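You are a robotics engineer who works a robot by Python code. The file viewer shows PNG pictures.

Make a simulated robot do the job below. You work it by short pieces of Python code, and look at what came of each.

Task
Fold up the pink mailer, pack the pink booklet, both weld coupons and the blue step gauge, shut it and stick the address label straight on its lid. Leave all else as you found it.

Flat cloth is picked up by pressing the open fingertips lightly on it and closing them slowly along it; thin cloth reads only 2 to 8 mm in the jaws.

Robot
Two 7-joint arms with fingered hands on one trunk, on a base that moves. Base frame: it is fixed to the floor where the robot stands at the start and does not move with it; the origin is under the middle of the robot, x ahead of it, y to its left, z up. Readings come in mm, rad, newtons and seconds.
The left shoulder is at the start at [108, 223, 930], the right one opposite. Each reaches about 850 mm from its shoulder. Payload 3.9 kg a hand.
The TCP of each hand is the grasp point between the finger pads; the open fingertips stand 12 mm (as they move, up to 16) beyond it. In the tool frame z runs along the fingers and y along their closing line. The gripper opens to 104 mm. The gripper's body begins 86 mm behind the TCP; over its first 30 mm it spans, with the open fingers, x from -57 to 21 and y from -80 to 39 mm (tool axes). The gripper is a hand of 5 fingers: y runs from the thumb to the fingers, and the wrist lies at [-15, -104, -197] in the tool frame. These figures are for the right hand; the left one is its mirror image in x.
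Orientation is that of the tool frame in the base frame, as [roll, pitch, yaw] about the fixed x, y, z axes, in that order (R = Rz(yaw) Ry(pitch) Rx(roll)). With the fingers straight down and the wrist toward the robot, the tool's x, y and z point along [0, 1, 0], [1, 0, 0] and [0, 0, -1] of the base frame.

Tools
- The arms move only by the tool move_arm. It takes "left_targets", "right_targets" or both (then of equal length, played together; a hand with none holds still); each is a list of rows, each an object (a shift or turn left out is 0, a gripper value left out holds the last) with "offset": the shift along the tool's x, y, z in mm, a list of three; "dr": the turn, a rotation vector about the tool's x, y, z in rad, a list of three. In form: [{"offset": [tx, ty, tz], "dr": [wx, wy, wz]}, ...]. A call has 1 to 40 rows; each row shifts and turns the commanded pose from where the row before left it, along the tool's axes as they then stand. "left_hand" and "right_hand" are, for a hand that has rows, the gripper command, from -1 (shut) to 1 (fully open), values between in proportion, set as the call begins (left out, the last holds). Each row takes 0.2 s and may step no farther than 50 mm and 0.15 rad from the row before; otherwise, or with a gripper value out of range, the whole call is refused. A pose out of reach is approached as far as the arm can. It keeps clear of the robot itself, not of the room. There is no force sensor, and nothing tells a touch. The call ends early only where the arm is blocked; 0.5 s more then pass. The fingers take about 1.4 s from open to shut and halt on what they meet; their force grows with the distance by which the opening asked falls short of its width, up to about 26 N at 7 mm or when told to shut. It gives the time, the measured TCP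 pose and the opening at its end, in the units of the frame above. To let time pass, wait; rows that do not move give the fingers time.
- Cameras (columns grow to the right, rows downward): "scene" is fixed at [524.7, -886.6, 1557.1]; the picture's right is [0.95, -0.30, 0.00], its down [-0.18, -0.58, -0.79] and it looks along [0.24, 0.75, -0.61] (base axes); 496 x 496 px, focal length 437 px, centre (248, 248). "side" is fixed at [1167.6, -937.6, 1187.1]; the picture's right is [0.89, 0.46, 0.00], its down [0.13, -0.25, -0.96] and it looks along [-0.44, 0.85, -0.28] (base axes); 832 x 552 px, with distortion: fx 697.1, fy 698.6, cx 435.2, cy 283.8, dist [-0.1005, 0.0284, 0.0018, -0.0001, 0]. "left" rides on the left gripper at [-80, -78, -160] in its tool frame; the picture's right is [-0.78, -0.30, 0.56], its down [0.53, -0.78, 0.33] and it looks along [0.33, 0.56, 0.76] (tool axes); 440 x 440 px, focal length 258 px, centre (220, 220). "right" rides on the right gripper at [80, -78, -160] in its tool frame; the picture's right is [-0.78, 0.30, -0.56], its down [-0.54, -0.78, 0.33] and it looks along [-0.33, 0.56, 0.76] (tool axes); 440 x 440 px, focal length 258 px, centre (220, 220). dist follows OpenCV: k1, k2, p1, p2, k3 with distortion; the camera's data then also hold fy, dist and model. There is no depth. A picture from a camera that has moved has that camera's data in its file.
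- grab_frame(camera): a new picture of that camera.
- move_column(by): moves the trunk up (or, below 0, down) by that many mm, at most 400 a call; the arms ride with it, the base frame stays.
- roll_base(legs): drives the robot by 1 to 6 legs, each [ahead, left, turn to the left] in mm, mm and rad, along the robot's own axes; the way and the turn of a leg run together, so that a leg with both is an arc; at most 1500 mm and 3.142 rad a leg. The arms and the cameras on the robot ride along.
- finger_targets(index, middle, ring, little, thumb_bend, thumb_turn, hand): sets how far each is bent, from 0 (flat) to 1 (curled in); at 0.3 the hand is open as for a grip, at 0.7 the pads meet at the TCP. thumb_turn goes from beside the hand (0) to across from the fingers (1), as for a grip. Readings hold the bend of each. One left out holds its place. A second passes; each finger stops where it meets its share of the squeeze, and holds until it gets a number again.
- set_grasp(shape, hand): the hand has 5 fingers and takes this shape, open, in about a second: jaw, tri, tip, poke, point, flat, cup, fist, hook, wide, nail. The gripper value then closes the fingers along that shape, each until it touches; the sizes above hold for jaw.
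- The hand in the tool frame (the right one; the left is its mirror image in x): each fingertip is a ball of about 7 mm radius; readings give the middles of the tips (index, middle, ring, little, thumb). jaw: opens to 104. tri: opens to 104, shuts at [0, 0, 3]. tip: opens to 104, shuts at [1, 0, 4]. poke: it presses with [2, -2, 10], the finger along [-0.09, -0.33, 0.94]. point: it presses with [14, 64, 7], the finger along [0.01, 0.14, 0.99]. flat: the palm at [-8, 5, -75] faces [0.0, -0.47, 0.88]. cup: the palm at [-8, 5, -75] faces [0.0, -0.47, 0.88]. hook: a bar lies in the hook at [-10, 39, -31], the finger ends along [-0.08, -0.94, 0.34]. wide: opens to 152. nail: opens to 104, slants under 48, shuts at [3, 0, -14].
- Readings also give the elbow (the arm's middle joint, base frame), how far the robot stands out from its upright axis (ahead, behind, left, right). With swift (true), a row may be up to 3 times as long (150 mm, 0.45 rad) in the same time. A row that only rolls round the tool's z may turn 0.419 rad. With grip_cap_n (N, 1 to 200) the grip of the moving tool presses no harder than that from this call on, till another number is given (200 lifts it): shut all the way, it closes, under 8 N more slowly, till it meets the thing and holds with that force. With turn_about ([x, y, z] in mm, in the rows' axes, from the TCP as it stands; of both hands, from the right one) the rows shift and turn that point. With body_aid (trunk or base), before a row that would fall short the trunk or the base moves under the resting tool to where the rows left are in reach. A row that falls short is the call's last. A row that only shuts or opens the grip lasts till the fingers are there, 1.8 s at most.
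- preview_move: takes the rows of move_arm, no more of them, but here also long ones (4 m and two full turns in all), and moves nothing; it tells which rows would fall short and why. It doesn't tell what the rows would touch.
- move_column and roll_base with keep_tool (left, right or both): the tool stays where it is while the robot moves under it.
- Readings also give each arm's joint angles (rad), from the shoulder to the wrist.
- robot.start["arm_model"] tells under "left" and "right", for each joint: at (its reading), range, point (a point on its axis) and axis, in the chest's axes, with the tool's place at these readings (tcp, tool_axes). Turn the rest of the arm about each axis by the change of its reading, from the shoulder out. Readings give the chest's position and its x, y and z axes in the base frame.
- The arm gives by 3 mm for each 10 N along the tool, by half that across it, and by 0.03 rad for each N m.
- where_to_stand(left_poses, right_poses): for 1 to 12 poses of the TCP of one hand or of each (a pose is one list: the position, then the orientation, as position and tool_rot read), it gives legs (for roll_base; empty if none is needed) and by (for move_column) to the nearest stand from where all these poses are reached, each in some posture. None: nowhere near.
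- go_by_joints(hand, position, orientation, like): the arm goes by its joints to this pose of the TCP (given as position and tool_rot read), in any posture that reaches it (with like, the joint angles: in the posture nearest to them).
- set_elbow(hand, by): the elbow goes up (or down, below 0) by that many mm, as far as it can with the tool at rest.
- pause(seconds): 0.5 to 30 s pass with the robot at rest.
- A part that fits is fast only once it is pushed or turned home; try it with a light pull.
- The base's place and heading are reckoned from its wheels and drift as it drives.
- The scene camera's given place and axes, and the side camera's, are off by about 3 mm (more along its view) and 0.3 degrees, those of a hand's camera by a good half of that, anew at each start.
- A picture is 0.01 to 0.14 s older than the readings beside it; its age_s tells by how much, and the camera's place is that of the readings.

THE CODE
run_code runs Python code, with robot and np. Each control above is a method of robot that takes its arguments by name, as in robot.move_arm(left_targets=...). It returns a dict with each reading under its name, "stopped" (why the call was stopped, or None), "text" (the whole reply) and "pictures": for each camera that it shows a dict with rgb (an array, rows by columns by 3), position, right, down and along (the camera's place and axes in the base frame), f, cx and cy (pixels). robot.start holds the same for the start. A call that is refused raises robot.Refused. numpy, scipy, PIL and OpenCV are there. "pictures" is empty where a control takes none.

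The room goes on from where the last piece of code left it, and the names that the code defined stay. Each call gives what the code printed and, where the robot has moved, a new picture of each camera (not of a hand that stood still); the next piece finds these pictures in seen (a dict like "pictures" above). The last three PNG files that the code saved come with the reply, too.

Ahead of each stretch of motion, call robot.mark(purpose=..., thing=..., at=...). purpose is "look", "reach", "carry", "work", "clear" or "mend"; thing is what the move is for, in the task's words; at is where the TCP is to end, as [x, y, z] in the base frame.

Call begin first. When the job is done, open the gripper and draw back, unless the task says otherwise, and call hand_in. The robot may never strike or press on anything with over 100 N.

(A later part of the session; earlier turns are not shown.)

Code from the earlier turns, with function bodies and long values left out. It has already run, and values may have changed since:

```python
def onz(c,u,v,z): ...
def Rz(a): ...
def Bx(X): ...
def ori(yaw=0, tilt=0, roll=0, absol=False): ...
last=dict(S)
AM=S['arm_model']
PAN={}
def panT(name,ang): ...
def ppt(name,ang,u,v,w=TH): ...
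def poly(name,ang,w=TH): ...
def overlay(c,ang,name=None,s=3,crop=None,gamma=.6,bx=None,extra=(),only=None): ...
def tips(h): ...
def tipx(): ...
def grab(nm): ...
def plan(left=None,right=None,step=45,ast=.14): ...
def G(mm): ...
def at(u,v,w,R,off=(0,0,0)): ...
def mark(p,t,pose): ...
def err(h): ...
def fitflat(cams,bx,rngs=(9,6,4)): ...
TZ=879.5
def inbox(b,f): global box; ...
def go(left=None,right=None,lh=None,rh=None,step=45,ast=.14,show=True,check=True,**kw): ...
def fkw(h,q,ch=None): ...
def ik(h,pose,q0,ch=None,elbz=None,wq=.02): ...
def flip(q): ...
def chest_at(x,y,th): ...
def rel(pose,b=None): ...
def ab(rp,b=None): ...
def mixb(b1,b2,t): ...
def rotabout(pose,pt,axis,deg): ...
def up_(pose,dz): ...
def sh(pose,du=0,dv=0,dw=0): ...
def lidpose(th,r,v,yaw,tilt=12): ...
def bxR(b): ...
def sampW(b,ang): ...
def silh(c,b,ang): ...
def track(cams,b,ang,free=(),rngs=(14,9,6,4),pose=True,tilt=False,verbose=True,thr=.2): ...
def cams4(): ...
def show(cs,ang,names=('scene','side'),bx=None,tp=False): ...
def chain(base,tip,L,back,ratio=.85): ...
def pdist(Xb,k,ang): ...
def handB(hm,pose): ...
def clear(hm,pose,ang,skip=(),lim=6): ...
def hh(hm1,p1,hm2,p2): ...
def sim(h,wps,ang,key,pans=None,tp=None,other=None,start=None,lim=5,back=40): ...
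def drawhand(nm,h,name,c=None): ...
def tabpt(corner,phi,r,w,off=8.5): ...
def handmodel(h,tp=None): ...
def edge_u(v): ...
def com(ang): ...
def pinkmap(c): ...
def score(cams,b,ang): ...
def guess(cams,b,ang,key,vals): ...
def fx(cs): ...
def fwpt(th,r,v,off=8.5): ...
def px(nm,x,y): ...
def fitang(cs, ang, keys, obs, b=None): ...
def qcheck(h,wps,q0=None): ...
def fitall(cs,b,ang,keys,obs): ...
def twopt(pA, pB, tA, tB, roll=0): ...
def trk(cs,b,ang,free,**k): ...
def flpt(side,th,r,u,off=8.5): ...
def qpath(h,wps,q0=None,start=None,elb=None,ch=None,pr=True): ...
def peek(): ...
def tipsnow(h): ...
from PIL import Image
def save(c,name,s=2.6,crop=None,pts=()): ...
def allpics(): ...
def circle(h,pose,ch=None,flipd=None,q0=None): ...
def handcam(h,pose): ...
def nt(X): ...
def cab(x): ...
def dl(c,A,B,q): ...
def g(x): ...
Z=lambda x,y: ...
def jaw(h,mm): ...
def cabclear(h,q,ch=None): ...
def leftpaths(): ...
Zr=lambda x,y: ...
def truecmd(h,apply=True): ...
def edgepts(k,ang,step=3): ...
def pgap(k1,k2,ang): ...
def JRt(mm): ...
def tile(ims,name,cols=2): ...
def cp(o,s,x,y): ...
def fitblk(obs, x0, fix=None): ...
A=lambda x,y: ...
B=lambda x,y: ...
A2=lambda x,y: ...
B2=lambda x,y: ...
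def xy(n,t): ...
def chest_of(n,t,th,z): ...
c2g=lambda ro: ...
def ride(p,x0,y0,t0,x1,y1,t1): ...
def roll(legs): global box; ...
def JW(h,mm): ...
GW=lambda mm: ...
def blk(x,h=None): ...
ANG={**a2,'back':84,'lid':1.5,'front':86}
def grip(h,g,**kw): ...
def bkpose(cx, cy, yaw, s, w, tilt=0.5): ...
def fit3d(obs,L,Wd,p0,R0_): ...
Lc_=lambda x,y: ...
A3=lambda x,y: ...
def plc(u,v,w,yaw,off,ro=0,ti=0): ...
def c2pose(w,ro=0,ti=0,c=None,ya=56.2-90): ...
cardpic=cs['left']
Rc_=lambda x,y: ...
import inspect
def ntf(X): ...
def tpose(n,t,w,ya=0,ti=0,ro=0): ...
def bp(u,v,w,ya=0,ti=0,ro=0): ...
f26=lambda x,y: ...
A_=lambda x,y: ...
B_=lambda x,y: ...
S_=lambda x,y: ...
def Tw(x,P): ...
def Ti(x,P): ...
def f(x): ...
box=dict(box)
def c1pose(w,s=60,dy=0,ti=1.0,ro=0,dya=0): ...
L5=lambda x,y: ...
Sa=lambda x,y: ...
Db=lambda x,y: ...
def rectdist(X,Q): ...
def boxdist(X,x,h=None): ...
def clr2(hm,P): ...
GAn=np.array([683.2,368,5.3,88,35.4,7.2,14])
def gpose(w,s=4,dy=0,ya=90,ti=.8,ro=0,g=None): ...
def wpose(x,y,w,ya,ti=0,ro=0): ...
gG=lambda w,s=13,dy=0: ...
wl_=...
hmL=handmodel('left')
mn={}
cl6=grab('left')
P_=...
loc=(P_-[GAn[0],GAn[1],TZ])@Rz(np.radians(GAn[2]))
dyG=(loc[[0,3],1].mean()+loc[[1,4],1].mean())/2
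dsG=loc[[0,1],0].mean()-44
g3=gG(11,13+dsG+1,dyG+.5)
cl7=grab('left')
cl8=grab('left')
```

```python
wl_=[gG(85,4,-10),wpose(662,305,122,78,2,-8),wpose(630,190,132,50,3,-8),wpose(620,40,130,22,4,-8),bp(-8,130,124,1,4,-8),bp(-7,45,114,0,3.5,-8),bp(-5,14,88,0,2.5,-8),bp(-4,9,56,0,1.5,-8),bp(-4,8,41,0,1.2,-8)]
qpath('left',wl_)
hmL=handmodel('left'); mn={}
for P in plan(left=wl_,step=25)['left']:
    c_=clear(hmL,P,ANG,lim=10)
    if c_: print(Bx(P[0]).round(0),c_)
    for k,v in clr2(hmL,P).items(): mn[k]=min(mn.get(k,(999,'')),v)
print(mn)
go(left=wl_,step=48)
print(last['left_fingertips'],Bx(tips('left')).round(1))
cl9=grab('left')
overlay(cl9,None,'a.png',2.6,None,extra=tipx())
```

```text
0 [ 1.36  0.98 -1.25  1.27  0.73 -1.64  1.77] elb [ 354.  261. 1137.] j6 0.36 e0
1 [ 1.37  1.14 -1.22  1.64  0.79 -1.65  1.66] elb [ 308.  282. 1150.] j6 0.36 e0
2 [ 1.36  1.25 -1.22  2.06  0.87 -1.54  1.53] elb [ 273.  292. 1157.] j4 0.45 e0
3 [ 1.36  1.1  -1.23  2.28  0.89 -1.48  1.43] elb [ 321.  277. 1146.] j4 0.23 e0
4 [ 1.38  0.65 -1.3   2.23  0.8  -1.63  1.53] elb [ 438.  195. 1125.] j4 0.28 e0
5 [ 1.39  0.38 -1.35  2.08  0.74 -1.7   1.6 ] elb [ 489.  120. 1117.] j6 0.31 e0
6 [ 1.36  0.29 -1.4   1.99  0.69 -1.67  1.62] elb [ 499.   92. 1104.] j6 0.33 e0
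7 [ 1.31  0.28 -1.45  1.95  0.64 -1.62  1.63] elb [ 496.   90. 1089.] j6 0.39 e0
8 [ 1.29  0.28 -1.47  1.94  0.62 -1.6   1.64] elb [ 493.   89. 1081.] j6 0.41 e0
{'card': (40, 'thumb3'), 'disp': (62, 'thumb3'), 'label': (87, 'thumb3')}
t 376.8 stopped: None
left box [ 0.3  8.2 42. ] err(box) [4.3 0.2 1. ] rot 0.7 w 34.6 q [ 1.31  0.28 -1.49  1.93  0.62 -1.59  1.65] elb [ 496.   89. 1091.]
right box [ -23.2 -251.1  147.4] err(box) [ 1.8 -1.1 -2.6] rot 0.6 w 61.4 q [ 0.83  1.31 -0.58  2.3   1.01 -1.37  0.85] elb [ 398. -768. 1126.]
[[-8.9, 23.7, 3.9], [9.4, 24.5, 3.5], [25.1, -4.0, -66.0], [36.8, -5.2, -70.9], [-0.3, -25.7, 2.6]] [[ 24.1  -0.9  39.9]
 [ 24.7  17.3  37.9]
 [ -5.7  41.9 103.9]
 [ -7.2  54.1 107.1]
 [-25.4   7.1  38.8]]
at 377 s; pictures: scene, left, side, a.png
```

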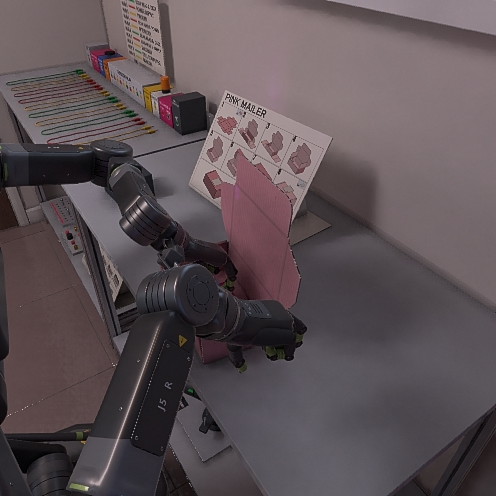

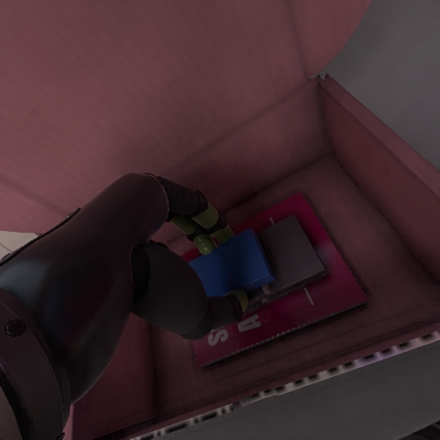

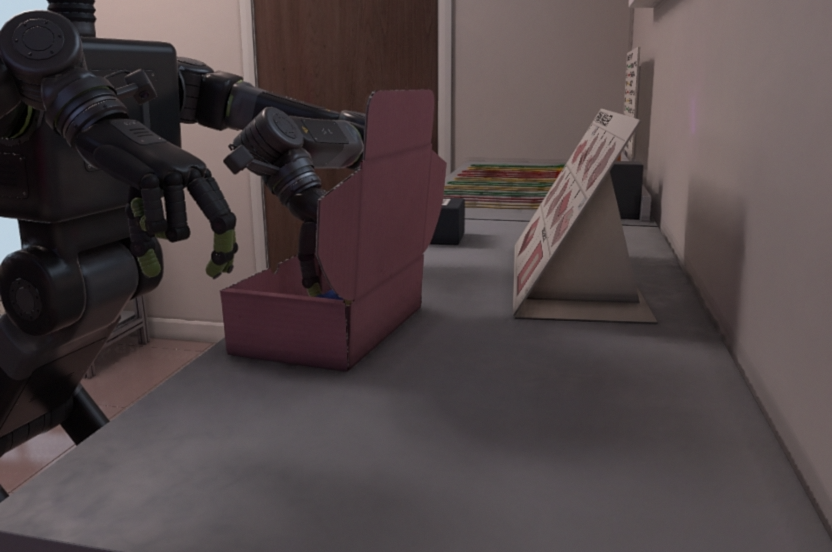

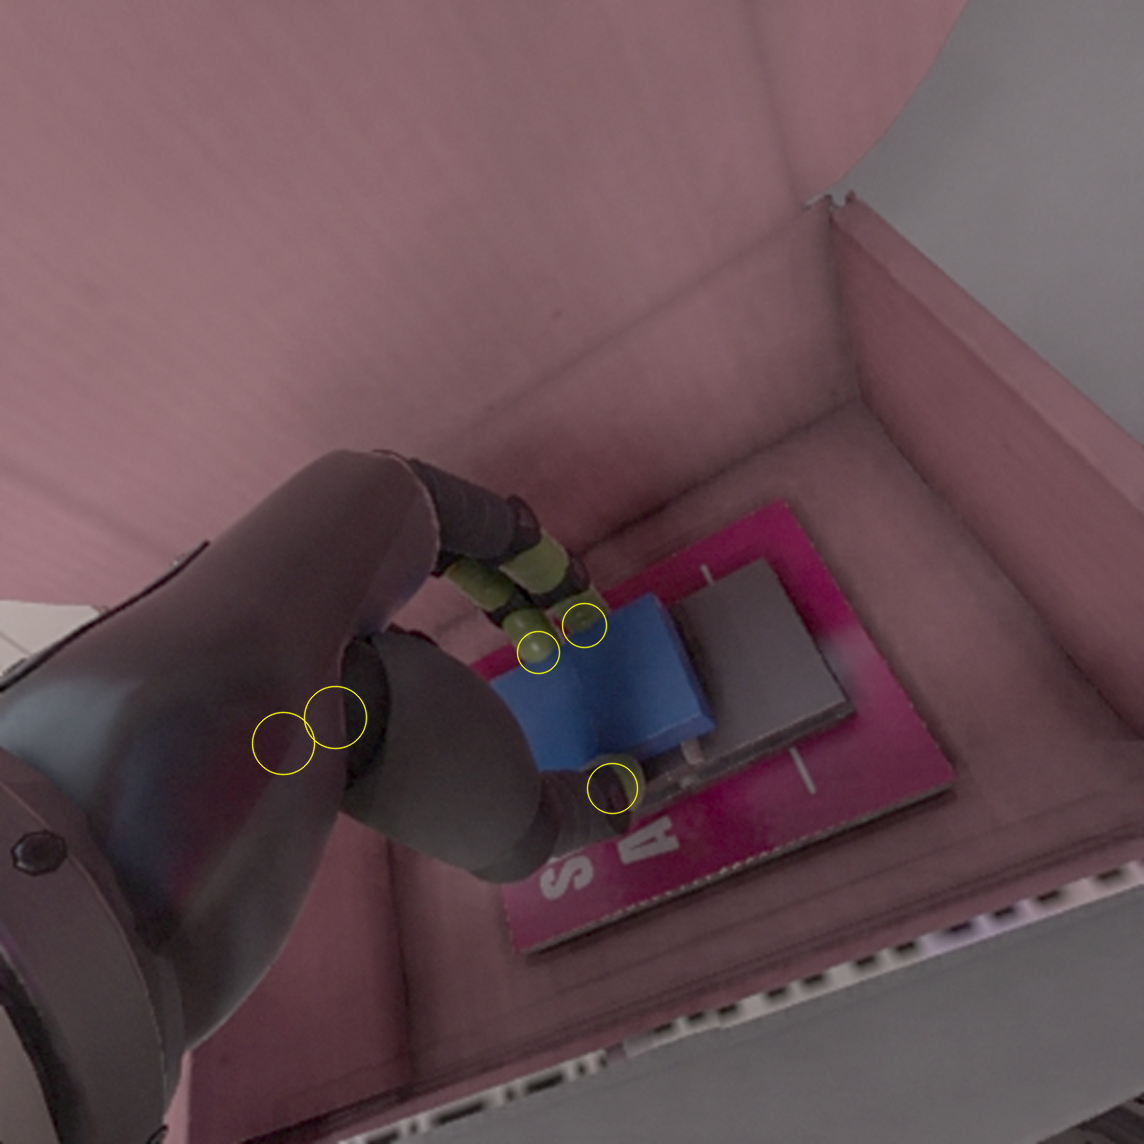

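```python
mark('clear','blue step gauge',bp(-5,10,125))
r=grip('left',G(52),grip_cap_n=200)
cl9=grab('left')
overlay(cl9,None,'a.png',4,(120,150,380,400))
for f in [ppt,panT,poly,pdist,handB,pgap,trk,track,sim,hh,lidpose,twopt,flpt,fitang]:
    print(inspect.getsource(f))
for k in ('lid','tuck','wingL','wingR','back','front','rimL','inL','outL','btL','ftL'): print(k,PAN[k])
Image.fromarray(cardpic if isinstance(cardpic,np.ndarray) else cardpic['rgb']).resize((1100,1100),Image.BICUBIC).save('b.png')
```

```text
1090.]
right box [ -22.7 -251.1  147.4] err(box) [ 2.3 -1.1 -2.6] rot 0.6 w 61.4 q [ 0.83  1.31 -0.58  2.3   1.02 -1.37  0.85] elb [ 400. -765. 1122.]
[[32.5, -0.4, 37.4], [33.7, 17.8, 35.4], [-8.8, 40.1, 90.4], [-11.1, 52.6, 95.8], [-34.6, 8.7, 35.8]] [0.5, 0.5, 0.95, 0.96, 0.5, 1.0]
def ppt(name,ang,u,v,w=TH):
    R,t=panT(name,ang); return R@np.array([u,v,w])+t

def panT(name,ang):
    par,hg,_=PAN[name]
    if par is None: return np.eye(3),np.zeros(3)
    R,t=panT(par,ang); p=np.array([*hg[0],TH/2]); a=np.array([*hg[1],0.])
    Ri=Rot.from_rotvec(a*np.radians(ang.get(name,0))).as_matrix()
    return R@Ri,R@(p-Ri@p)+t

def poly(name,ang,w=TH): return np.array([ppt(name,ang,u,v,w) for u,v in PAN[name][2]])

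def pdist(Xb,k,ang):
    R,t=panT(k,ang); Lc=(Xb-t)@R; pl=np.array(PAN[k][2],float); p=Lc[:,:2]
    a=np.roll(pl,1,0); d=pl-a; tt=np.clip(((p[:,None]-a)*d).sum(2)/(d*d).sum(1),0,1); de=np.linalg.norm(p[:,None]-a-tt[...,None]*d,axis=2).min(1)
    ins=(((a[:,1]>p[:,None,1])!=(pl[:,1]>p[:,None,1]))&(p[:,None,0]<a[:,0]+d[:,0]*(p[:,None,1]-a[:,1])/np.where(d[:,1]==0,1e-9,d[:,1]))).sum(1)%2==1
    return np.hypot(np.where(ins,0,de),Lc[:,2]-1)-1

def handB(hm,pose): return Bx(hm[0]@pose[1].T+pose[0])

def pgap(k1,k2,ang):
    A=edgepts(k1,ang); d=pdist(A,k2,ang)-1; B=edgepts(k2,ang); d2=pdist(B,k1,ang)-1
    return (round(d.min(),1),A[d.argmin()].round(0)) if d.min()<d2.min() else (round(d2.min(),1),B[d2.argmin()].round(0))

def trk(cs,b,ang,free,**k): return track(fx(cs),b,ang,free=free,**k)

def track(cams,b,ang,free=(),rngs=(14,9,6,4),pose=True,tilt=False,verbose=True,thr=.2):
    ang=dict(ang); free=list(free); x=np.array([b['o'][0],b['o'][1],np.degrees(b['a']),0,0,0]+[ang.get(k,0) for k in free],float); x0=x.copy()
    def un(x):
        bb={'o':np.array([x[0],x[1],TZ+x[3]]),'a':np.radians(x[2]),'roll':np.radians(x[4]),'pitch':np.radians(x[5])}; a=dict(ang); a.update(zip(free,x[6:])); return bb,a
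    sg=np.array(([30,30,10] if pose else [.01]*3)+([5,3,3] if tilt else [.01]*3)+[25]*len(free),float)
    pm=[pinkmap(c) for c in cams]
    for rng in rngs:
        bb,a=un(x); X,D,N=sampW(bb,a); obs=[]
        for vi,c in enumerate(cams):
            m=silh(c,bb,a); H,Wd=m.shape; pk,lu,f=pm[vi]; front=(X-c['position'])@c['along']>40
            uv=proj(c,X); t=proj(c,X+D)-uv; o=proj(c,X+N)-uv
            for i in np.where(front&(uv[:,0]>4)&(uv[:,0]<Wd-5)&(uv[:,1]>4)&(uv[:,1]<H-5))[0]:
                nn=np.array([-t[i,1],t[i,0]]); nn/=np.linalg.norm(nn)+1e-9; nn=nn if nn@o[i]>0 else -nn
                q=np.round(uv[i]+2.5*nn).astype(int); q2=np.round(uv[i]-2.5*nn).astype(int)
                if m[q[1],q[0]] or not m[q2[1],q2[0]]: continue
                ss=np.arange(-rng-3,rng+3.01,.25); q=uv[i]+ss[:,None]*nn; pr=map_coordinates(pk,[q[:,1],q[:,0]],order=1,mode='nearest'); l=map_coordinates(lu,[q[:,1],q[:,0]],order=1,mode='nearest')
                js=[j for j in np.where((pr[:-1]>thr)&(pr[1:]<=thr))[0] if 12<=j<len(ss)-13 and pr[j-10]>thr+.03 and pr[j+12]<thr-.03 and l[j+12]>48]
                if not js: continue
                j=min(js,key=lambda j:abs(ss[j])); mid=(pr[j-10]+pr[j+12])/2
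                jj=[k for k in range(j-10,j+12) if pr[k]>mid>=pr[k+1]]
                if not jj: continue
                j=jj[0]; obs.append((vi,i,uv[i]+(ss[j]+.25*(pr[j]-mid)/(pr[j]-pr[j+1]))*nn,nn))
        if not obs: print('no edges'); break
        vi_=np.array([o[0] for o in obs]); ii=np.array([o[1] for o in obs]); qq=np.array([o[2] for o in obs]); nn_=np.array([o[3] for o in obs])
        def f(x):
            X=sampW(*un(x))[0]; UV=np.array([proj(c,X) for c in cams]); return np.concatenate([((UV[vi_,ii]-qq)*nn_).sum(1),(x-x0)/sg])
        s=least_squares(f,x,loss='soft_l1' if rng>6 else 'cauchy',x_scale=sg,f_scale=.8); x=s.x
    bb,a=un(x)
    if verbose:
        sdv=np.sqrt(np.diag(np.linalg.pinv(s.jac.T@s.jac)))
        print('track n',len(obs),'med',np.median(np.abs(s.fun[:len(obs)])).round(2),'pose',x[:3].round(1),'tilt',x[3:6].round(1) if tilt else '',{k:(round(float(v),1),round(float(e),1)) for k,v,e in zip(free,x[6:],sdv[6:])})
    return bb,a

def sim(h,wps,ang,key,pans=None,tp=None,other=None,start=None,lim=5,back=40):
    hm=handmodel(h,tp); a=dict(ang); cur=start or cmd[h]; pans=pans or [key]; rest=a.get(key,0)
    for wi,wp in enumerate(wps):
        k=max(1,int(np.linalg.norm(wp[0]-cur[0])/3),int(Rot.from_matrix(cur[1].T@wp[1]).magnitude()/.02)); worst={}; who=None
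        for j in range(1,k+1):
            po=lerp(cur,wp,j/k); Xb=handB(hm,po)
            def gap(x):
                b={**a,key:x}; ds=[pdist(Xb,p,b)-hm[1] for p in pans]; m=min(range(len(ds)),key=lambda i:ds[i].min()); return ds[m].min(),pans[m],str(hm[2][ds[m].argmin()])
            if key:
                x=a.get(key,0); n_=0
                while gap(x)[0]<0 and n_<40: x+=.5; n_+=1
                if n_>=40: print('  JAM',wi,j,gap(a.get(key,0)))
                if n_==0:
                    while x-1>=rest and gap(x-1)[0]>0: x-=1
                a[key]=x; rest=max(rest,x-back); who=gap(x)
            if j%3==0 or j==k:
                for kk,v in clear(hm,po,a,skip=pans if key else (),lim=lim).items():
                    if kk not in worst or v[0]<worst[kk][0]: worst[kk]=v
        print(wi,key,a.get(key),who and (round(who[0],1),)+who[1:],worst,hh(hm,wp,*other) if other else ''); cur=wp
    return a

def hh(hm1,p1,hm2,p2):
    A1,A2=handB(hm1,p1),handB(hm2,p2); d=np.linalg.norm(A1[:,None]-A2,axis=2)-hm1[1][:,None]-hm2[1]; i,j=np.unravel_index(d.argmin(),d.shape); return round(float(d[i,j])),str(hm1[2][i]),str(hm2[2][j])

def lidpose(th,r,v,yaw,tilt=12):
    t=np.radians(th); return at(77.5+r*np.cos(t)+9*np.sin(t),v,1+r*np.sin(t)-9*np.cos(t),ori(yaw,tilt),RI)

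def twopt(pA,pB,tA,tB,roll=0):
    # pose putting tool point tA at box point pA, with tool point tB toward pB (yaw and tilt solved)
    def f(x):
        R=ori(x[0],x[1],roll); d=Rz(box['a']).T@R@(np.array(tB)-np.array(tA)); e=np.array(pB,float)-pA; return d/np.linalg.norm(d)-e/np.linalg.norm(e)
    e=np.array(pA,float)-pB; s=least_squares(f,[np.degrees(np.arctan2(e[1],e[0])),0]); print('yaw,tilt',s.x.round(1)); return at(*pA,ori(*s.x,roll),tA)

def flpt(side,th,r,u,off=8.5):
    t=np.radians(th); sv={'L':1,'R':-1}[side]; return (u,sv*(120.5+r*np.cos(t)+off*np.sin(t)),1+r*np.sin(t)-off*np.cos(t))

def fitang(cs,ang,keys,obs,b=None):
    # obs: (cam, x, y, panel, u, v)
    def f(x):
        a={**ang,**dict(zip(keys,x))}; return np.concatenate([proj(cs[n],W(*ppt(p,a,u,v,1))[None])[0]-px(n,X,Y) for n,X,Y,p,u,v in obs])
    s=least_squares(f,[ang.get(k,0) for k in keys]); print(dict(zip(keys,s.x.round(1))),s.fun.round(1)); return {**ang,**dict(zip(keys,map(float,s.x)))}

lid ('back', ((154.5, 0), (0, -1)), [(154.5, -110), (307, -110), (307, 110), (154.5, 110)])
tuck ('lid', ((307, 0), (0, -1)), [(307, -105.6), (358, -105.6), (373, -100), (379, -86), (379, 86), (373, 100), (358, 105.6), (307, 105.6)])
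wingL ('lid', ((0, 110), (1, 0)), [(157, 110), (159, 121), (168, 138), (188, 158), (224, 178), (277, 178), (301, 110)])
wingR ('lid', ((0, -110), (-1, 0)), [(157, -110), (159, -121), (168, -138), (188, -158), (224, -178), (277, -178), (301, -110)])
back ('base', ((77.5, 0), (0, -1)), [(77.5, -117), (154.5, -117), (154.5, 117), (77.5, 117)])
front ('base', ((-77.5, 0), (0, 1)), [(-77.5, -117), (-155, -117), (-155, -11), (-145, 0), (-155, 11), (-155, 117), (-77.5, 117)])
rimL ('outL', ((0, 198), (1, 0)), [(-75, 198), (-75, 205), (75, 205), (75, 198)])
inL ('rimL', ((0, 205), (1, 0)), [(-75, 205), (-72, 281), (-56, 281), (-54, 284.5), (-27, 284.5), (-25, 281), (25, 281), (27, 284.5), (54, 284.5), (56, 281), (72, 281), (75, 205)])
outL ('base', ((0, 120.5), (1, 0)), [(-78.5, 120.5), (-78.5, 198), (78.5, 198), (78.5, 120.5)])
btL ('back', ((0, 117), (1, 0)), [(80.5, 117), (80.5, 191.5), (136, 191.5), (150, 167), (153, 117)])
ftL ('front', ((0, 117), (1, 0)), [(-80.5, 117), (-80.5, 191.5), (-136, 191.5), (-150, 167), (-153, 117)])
at 379 s; pictures: scene, left, side, a.png, b.png
```

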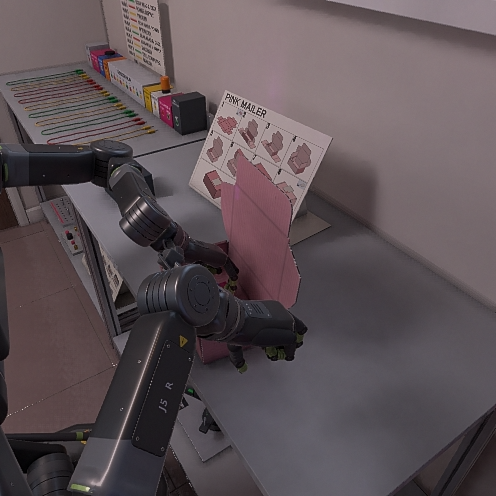

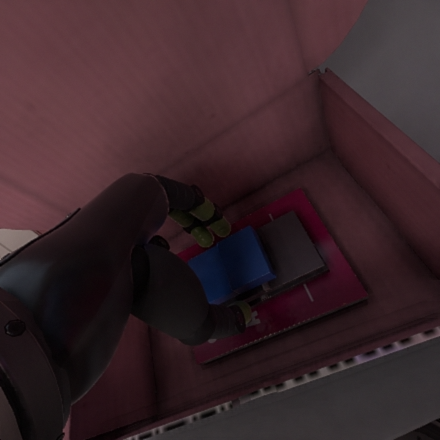

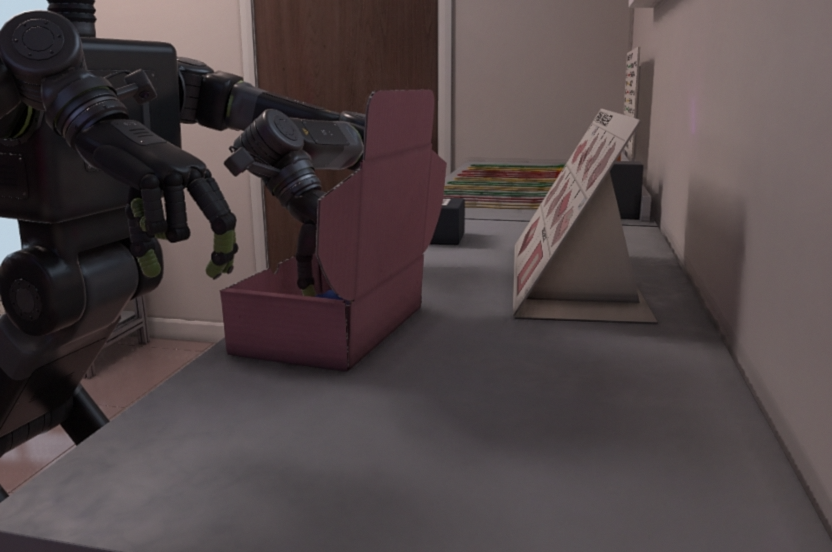

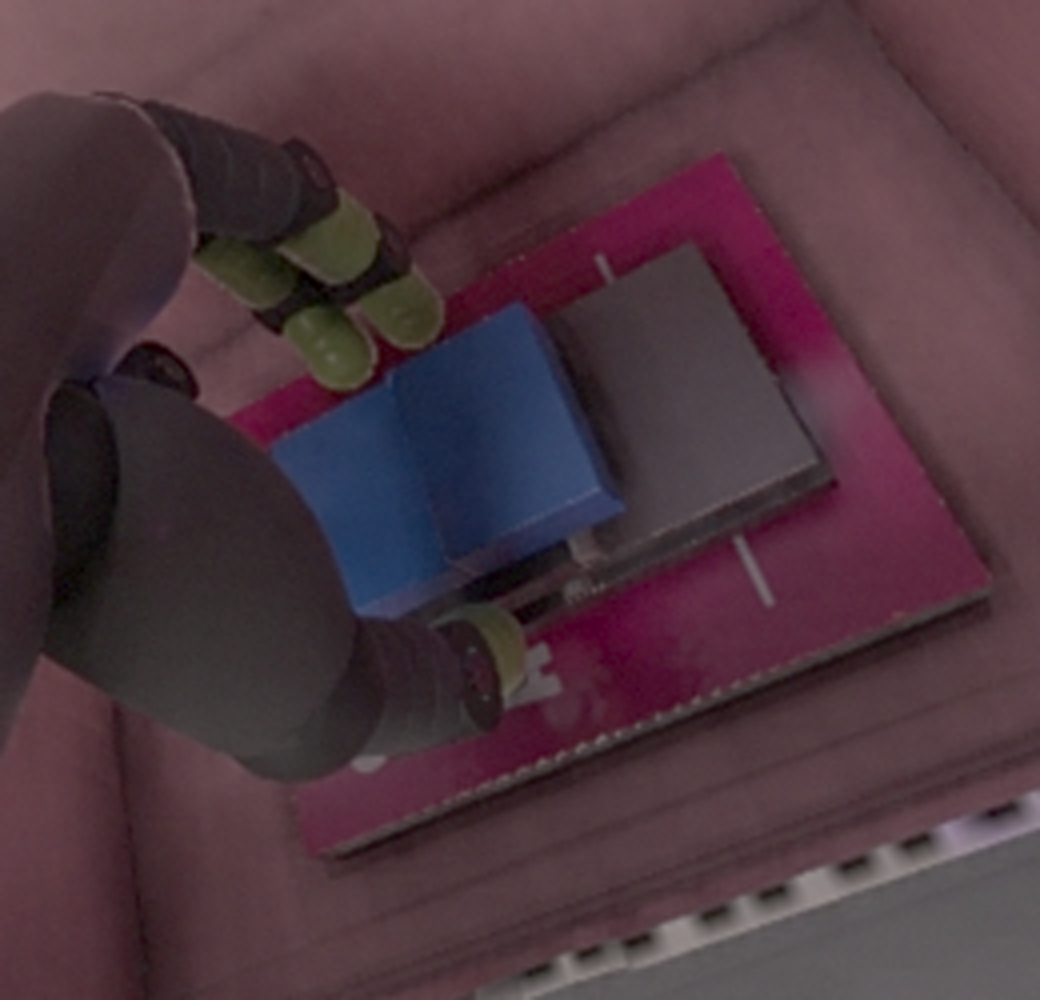

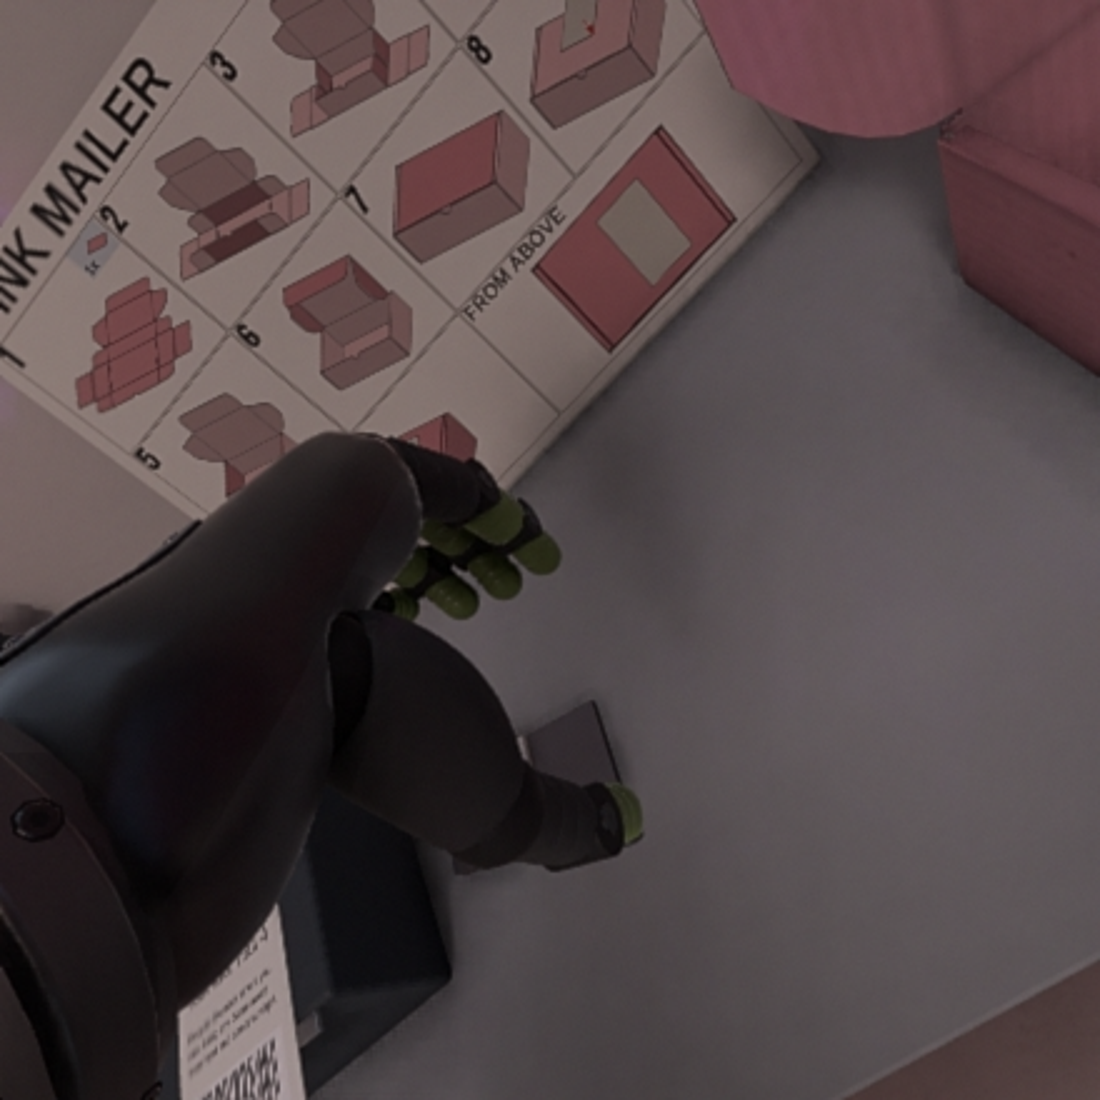

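```python
cs={k:grab(k) for k in('scene','side','left','right')}
b2,a2=trk(cs,box,ANG,['back','lid','wingR','wingL','tuck','front'])
TO=np.array([[7.7,58,3.5],[-10.4,58,4.3],[-25,-7.2,-56.5],[-36,-8.3,-62.4],[0.5,-58.5,2.6]]); TOL=TO*[-1,1,1]
hmR=handmodel('right',TO); hmL=handmodel('left',TOL)
def lidfr(ang):
    R,t=panT('lid',ang); o=R@np.array([154.5,0,1.])+t; return o,R[:,0],R[:,2]   # hinge, along, inner normal
def wingP(side,ang,a,f,dv):
    o,ea,en=lidfr(ang); return o+a*ea+f*en+np.array([0,{'L':1,'R':-1}[side]*(110+dv),0])
def wingpose(side,pt,ya=10,ti=15,ro=45):
    s={'L':1,'R':-1}[side]; return at(*pt,ori(s*ya,ti,-s*ro),(TOL if side=='L' else TO)[0])
print(lidfr(a2))
for side,h,hm_ in(('L','left',hmL),('R','right',hmR)):
  for ya,ti,ro in((10,15,45),(0,15,45),(10,10,60)):
    print(side,ya,ti,ro)
    q=None
    for nm,an,f,dv in(('start',{},-12,56),('mid',{'wing'+side:62},48,30),('end',{'wing'+side:100},46,0),('down',{'wing'+side:100,'lid':52,'back':90},46,0)):
        A={**a2,**an}; P=wingpose(side,wingP(side,A,112,f,dv),ya,ti,ro)
        q,e,el=ik(h,P,last[h+'_joint angles'] if q is None else q); lo,hi=np.array(AM[h]['range']).T; m=np.minimum(q-lo,hi-q)
        print('  ',nm,Bx(P[0]).round(0),clear(hm_,P,A,lim=8),q.round(2),'j%d %.2f e%.0f'%(m.argmin()+1,m.min(),e),el.round(0))
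```

```text
track n 163 med 0.58 pose [ 661.1 -238.7    8.5] tilt  {'back': (85.5, 0.8), 'lid': (-1.5, 1.2), 'wingR': (9.6, 1.2), 'wingL': (2.2, 1.4), 'tuck': (-2.8, 2.3), 'front': (86.6, 0.7)}
(array([83.6066974 ,  0.        , 77.75746379]), array([0.10544556, 0.        , 0.99442508]), array([-0.99442508,  0.        ,  0.10544556]))
L 10 15 45
   start [ 52. 153. 174.] {'wingL': (-2.2, 'index2')} [ 1.36  0.97 -1.37  2.28  0.46 -1.08  2.1 ] j4 0.24 e0 [ 357.  254. 1136.]
   mid [ -8. 127. 181.] {'wingL': (-4.2, 'index3')} [ 1.36  0.91 -1.38  2.47  0.42 -1.31  2.21] j4 0.04 e0 [ 371.  245. 1133.]
   end [ -6.  97. 180.] {'wingL': (-0.2, 'index3')} [ 1.37  0.79 -1.39  2.43  0.39 -1.39  2.24] j4 0.08 e0 [ 404.  221. 1127.]
   down [-95.  97.  97.] {'wingL': (-0.2, 'index3')} [ 0.59  0.66 -1.14  2.51 -0.15 -1.44  1.95] j4 0.00 e33 [322. 175. 956.]
L 0 15 45
   start [ 50. 163. 174.] {'wingL': (0.0, 'index2')} [ 1.37  1.07 -1.37  2.21  0.63 -0.8   1.88] j4 0.30 e0 [ 328.  269. 1143.]
   mid [ -9. 137. 181.] {'wingL': (-4.2, 'index3')} [ 1.37  1.06 -1.37  2.43  0.53 -0.99  2.03] j4 0.09 e0 [ 331.  268. 1143.]
   end [ -7. 107. 180.] {'wingL': (-0.2, 'index3')} [ 1.37  0.94 -1.38  2.41  0.49 -1.08  2.08] j4 0.11 e0 [ 365.  249. 1136.]
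   down [-96. 107.  97.] {'wingL': (-0.2, 'index3')} [ 0.7   0.95 -1.15  2.51  0.1  -1.02  1.96] j4 0.00 e28 [ 296.  241. 1024.]
L 10 10 60
   start [ 51. 154. 178.] {'wingL': (-0.1, 'index2')} [ 1.32  1.08 -1.43  2.24  0.37 -0.73  2.33] j4 0.27 e0 [ 323.  270. 1136.]
   mid [ -9. 128. 184.] {'wingL': (-4.2, 'index3')} [ 1.32  1.07 -1.43  2.45  0.28 -0.94  2.43] j4 0.06 e0 [ 327.  268. 1133.]
   end [ -7.  98. 184.] {'wingL': (-0.2, 'index3')} [ 1.32  0.94 -1.44  2.43  0.26 -1.04  2.45] j4 0.08 e0 [ 362.  249. 1125.]
   down [-96.  98. 101.] {'rimL': (7.9, 'middle3'), 'wingL': (-0.2, 'index3')} [ 0.59  0.94 -1.21  2.51 -0.24 -0.97  2.36] j4 0.00 e22 [ 277.  237. 1007.]
R 10 15 45
   start [  52. -153.  174.] {'wingR': (3.6, 'index2')} [ 0.77  1.17 -0.68  2.22  0.74 -0.88  1.61] j4 0.29 e0 [ 419. -750. 1086.]
   mid [  -8. -127.  181.] {'wingR': (-4.2, 'index3')} [ 0.74  1.25 -0.68  2.45  0.64 -0.98  1.81] j4 0.06 e0 [ 403. -762. 1101.]
   end [ -6. -97. 180.] {'wingR': (-0.2, 'index3')} [ 0.78  1.1  -0.71  2.46  0.58 -1.13  1.8 ] j4 0.05 e0 [ 433. -736. 1071.]
   down [-95. -97.  97.] {'wingR': (-0.2, 'index3')} [ 0.43  1.36 -0.91  2.51  0.01 -0.68  2.18] j4 0.00 e37 [ 362. -779. 1107.]
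R 0 15 45
   start [  50. -163.  174.] {'wingR': (6.7, 'index2')} [ 0.76  1.23 -0.66  2.11  1.08 -0.69  1.25] j4 0.40 e0 [ 407. -760. 1099.]
   mid [  -9. -137.  181.] {'wingR': (-4.2, 'index3')} [ 0.71  1.36 -0.67  2.35  0.91 -0.7   1.53] j4 0.16 e0 [ 381. -777. 1126.]
   end [  -7. -107.  180.] {'wingR': (-0.2, 'index3')} [ 0.75  1.23 -0.68  2.38  0.83 -0.84  1.58] j4 0.14 e0 [ 408. -759. 1097.]
   down [ -96. -107.   97.] {'wingR': (-0.2, 'index3')} [ 0.45  1.48 -0.89  2.51  0.12 -0.5   2.1 ] j4 0.00 e16 [ 349. -789. 1143.]
R 10 10 60
   start [  51. -154.  178.] {'wingR': (6.3, 'index2')} [ 0.69  1.27 -0.7   2.14  0.91 -0.52  1.65] j4 0.37 e0 [ 396. -766. 1101.]
   mid [  -9. -128.  184.] {'wingR': (-4.2, 'index3')} [ 0.65  1.4  -0.72  2.38  0.63 -0.55  2.  ] j4 0.14 e0 [ 371. -781. 1130.]
   end [ -7. -98. 184.] {'wingR': (-0.2, 'index3')} [ 0.68  1.26 -0.73  2.4   0.59 -0.7   2.  ] j4 0.11 e0 [ 397. -764. 1097.]
   down [-96. -98. 101.] {'rimR': (7.9, 'middle3'), 'wingR': (-0.2, 'index3')} [ 0.33  1.46 -0.92  2.51 -0.35 -0.51  2.68] j4 0.00 e12 [ 347. -788. 1131.]
at 379 s; pictures: none, as the robot has not moved
```

```python
show(cs,a2,('scene','side','right'),bx=b2)
```

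```text
at 379 s; pictures: a.png, b.png, c.png
```

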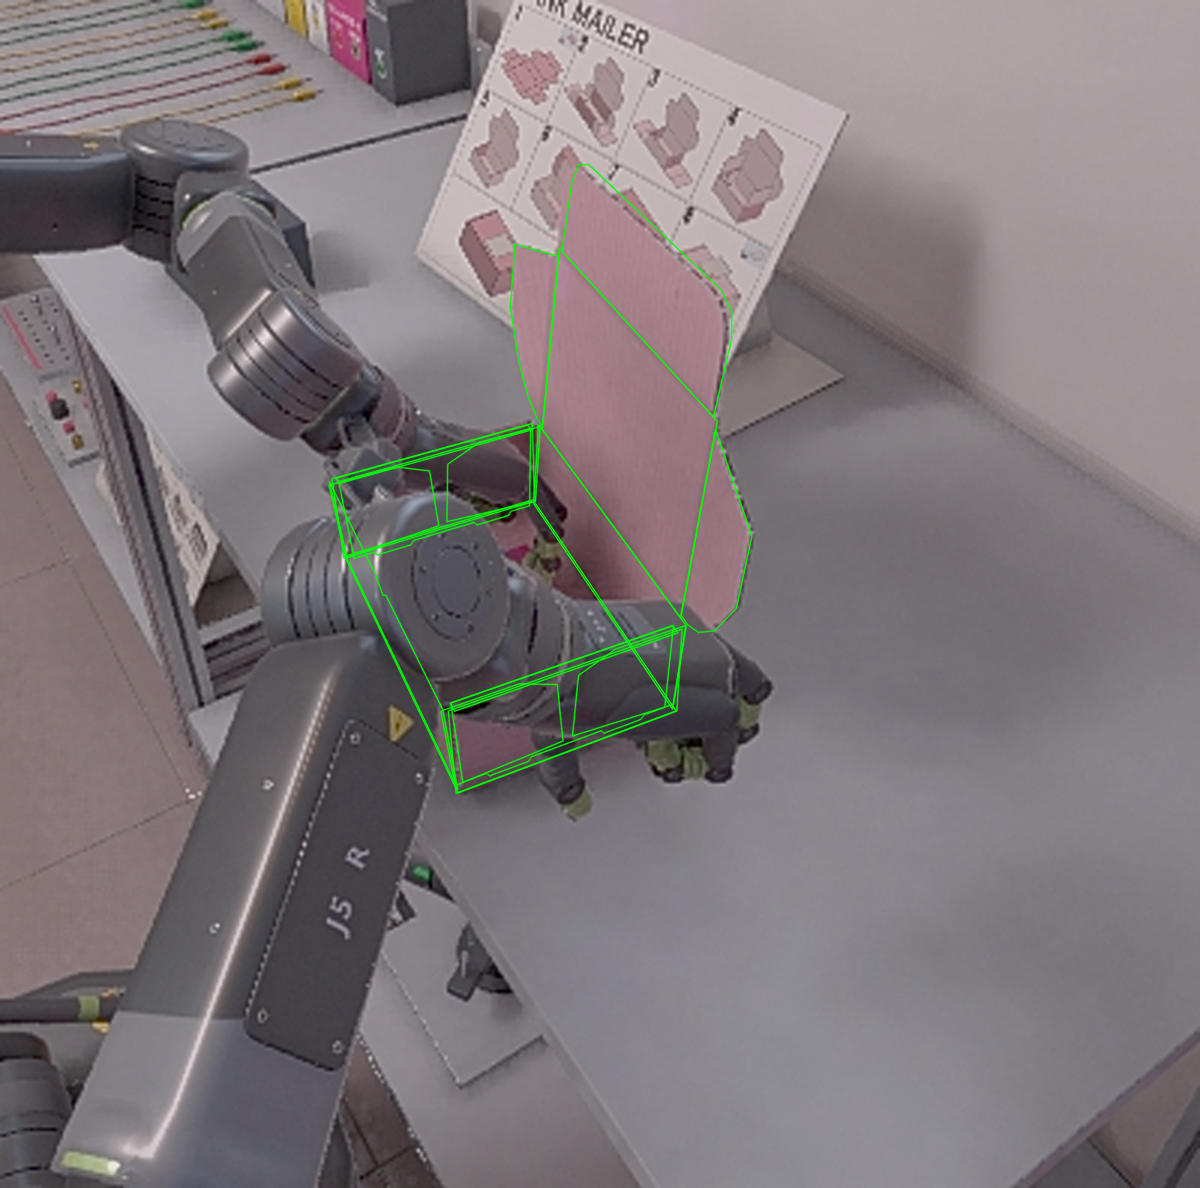

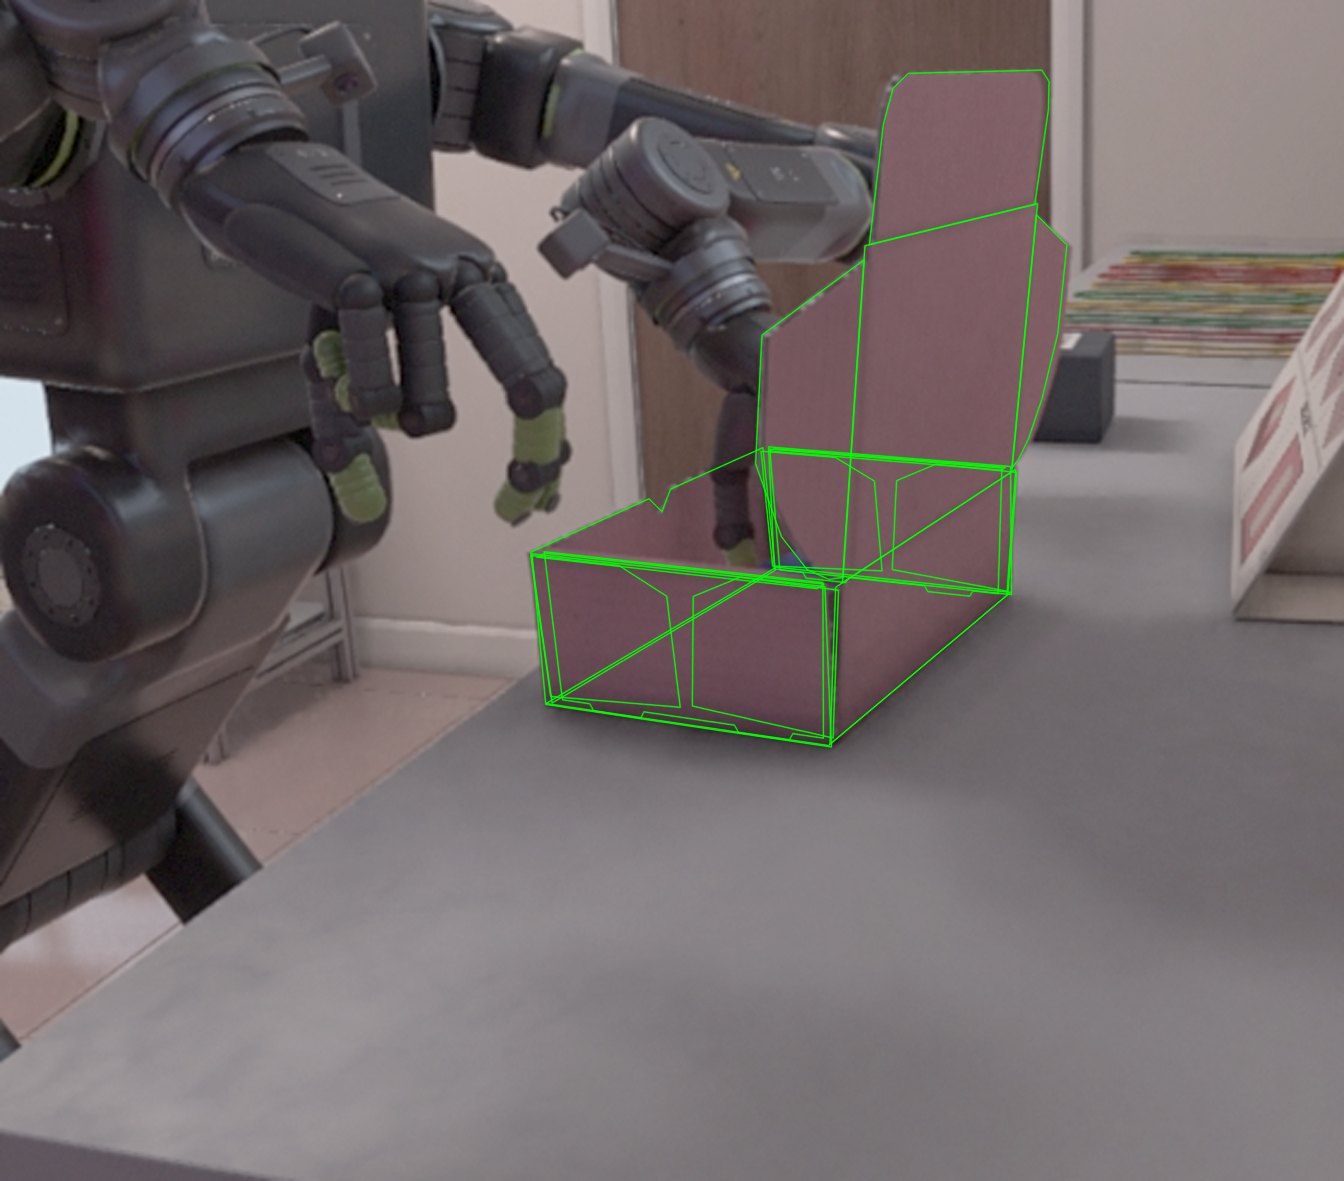

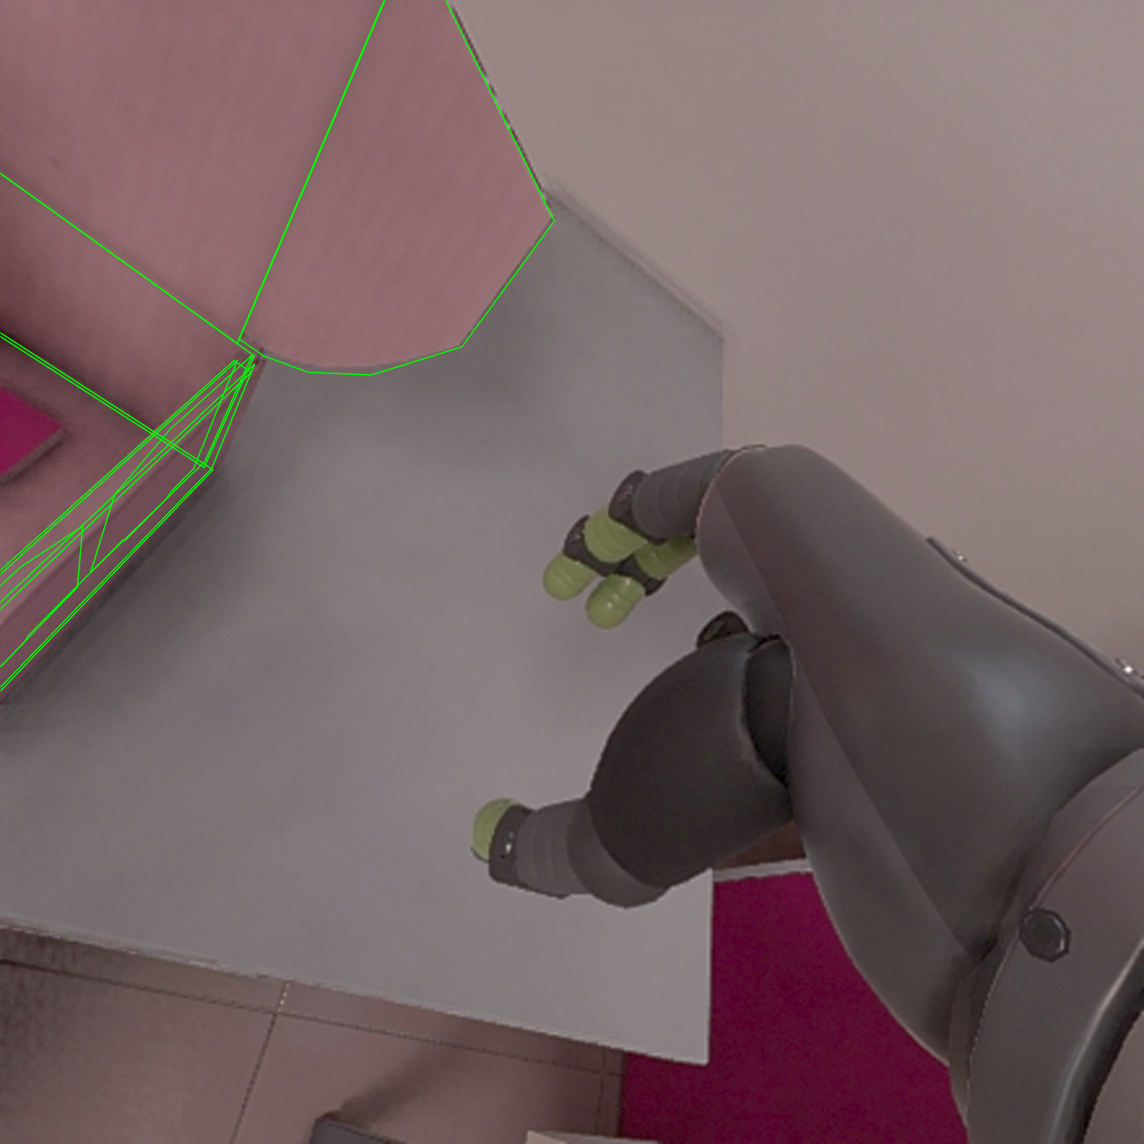

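```python
x0,y0,th0=last['robot x, y, heading']
def tuckP(ang,e,v,off=10):
    R,t=panT('tuck',ang); return R@np.array([307+e,v,1.-off])+t
for bk in (100,):
  ch=chest_at(x0-bk*np.cos(th0),y0-bk*np.sin(th0),th0)
  for side,h,hm_ in(('L','left',hmL),('R','right',hmR)):
    for ya,ti,ro in((10,10,45),):
      print(bk,side,ya,ti,ro); q=None
      for nm,an,f,dv in(('start',{},-12,56),('mid',{'wing'+side:68},48,30),('end',{'wing'+side:100},46,0),('down',{'wing'+side:100,'lid':52,'back':90},46,0)):
        A={**ANG,**an}; P=wingpose(side,wingP(side,A,112,f,dv),ya,ti,ro)
        q,e,el=ik(h,P,last[h+'_joint angles'] if q is None else q,ch=ch); lo,hi=np.array(AM[h]['range']).T; m=np.minimum(q-lo,hi-q)
        print('  ',nm,Bx(P[0]).round(0),clear(hm_,P,A,lim=8),q.round(2),'j%d %.2f e%.0f'%(m.argmin()+1,m.min(),e),ntf(el),el[2].round(),cabclear(h,q,ch))
      if side=='L': qL=q
      else: PR=P
  for ya,ro in((-10,-10),):
    q=qL
    for L_,tau,e_,ti in((52,0,58,35),(52,30,55,32),(52,60,50,25),(54,90,45,15),(56,103,40,10),(68,102,35,5),(76,98,20,5)):
        A={**ANG,'back':90,'lid':L_,'tuck':tau,'wingL':89,'wingR':100}; P=at(*tuckP(A,e_,10),ori(ya,ti,ro),TOL[4])
        q,e,el=ik('left',P,q,ch=ch); lo,hi=np.array(AM['left']['range']).T; m=np.minimum(q-lo,hi-q)
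        PR=wingpose('R',wingP('R',{**A,'lid':min(L_,54)},112,46,0),10,10,45)
        print('  ',L_,tau,tuckP(A,e_,10).round(0),'tip',tuckP(A,72,0,0).round(0),clear(hmL,P,A,lim=8),q.round(2),'j%d %.2f e%.0f'%(m.argmin()+1,m.min(),e),hh(hmL,P,hmR,PR))
```

```text
100 L 10 10 45
   start [ 49. 157. 178.] {'wingL': (-2.3, 'index2')} [ 1.41  0.84 -1.35  1.85  0.75 -0.84  1.79] j4 0.66 e0 [342.8 126.8] 1140.0 (775, 894)
   mid [-10. 131. 183.] {'wingL': (1.6, 'index3')} [ 1.41  0.86 -1.35  2.09  0.64 -1.    1.96] j4 0.43 e0 [338.3 132.5] 1140.0 (751, 865)
   end [ -9. 101. 183.] {'wingL': (-0.2, 'index3')} [ 1.41  0.77 -1.35  2.06  0.61 -1.06  2.  ] j4 0.45 e0 [356.3 107.6] 1137.0 (723, 835)
   down [-96. 101. 101.] {'wingL': (-0.2, 'index3')} [ 1.24  0.84 -1.51  2.33  0.24 -1.15  2.25] j4 0.19 e0 [331.2 128.5] 1098.0 (705, 826)
100 R 10 10 45
   start [  49. -157.  178.] {} [ 0.95  0.9  -0.69  1.78  1.   -0.92  1.19] j4 0.73 e0 [ 176.3 -785.8] 1062.0 (178, 241)
   mid [ -10. -131.  183.] {'wingR': (1.6, 'index3')} [ 0.89  1.   -0.69  2.05  0.9  -0.97  1.41] j4 0.47 e0 [ 148.7 -801.2] 1067.0 (173, 227)
   end [  -9. -101.  183.] {'wingR': (-0.2, 'index3')} [ 0.92  0.91 -0.71  2.06  0.82 -1.04  1.47] j4 0.46 e0 [ 171.5 -785.8] 1056.0 (174, 239)
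   down [ -96. -101.  101.] {'wingR': (-0.2, 'index3')} [ 0.67  1.14 -0.85  2.33  0.48 -0.86  1.8 ] j4 0.18 e0 [  93.1 -817.6] 1065.0 (162, 212)
   52 0 [-82.  10. 215.] tip [-99.   0. 216.] {'tuck': (0.0, 'thumb3')} [ 1.53  0.34 -1.33  2.05  0.36 -1.55  1.52] j6 0.45 e0 (78, 'cam', 'cam')
   52 30 [-96.  10. 189.] tip [-114.    0.  182.] {'tuck': (0.0, 'thumb3')} [ 1.5   0.35 -1.36  2.08  0.36 -1.56  1.55] j4 0.44 e0 (66, 'cam', 'cam')
   52 60 [-93.  10. 162.] tip [-109.    0.  145.] {'tuck': (0.0, 'thumb3')} [ 1.48  0.35 -1.38  2.01  0.46 -1.49  1.52] j4 0.51 e0 (60, 'cam', 'cam')
   54 90 [-80.  10. 137.] tip [-88.   0. 109.] {'tuck': (-0.0, 'thumb3')} [ 1.47  0.34 -1.39  1.86  0.64 -1.39  1.43] j6 0.62 e0 (68, 'cam', 'cam')
   56 103 [-73.  10. 130.] tip [-75.   0.  96.] {'lid': (4.1, 'thumb2'), 'tuck': (0.0, 'thumb3')} [ 1.48  0.33 -1.38  1.77  0.74 -1.35  1.36] j6 0.66 e0 (78, 'cam', 'cam')
   68 102 [-80.  10. 102.] tip [-76.   0.  64.] {'lid': (-6.0, 'thumb2'), 'tuck': (-6.2, 'thumb2')} [ 1.45  0.32 -1.41  1.73  0.79 -1.32  1.33] j6 0.69 e0 (74, 'cam', 'cam')
   76 98 [-83.  10.  96.] tip [-78.   0.  43.] {'front': (7.8, 'thumb3'), 'lid': (-4.6, 'thumb2'), 'tuck': (-4.6, 'thumb2')} [ 1.44  0.32 -1.42  1.74  0.78 -1.31  1.35] j6 0.69 e0 (71, 'cam', 'cam')
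at 379 s; pictures: none, as the robot has not moved
```

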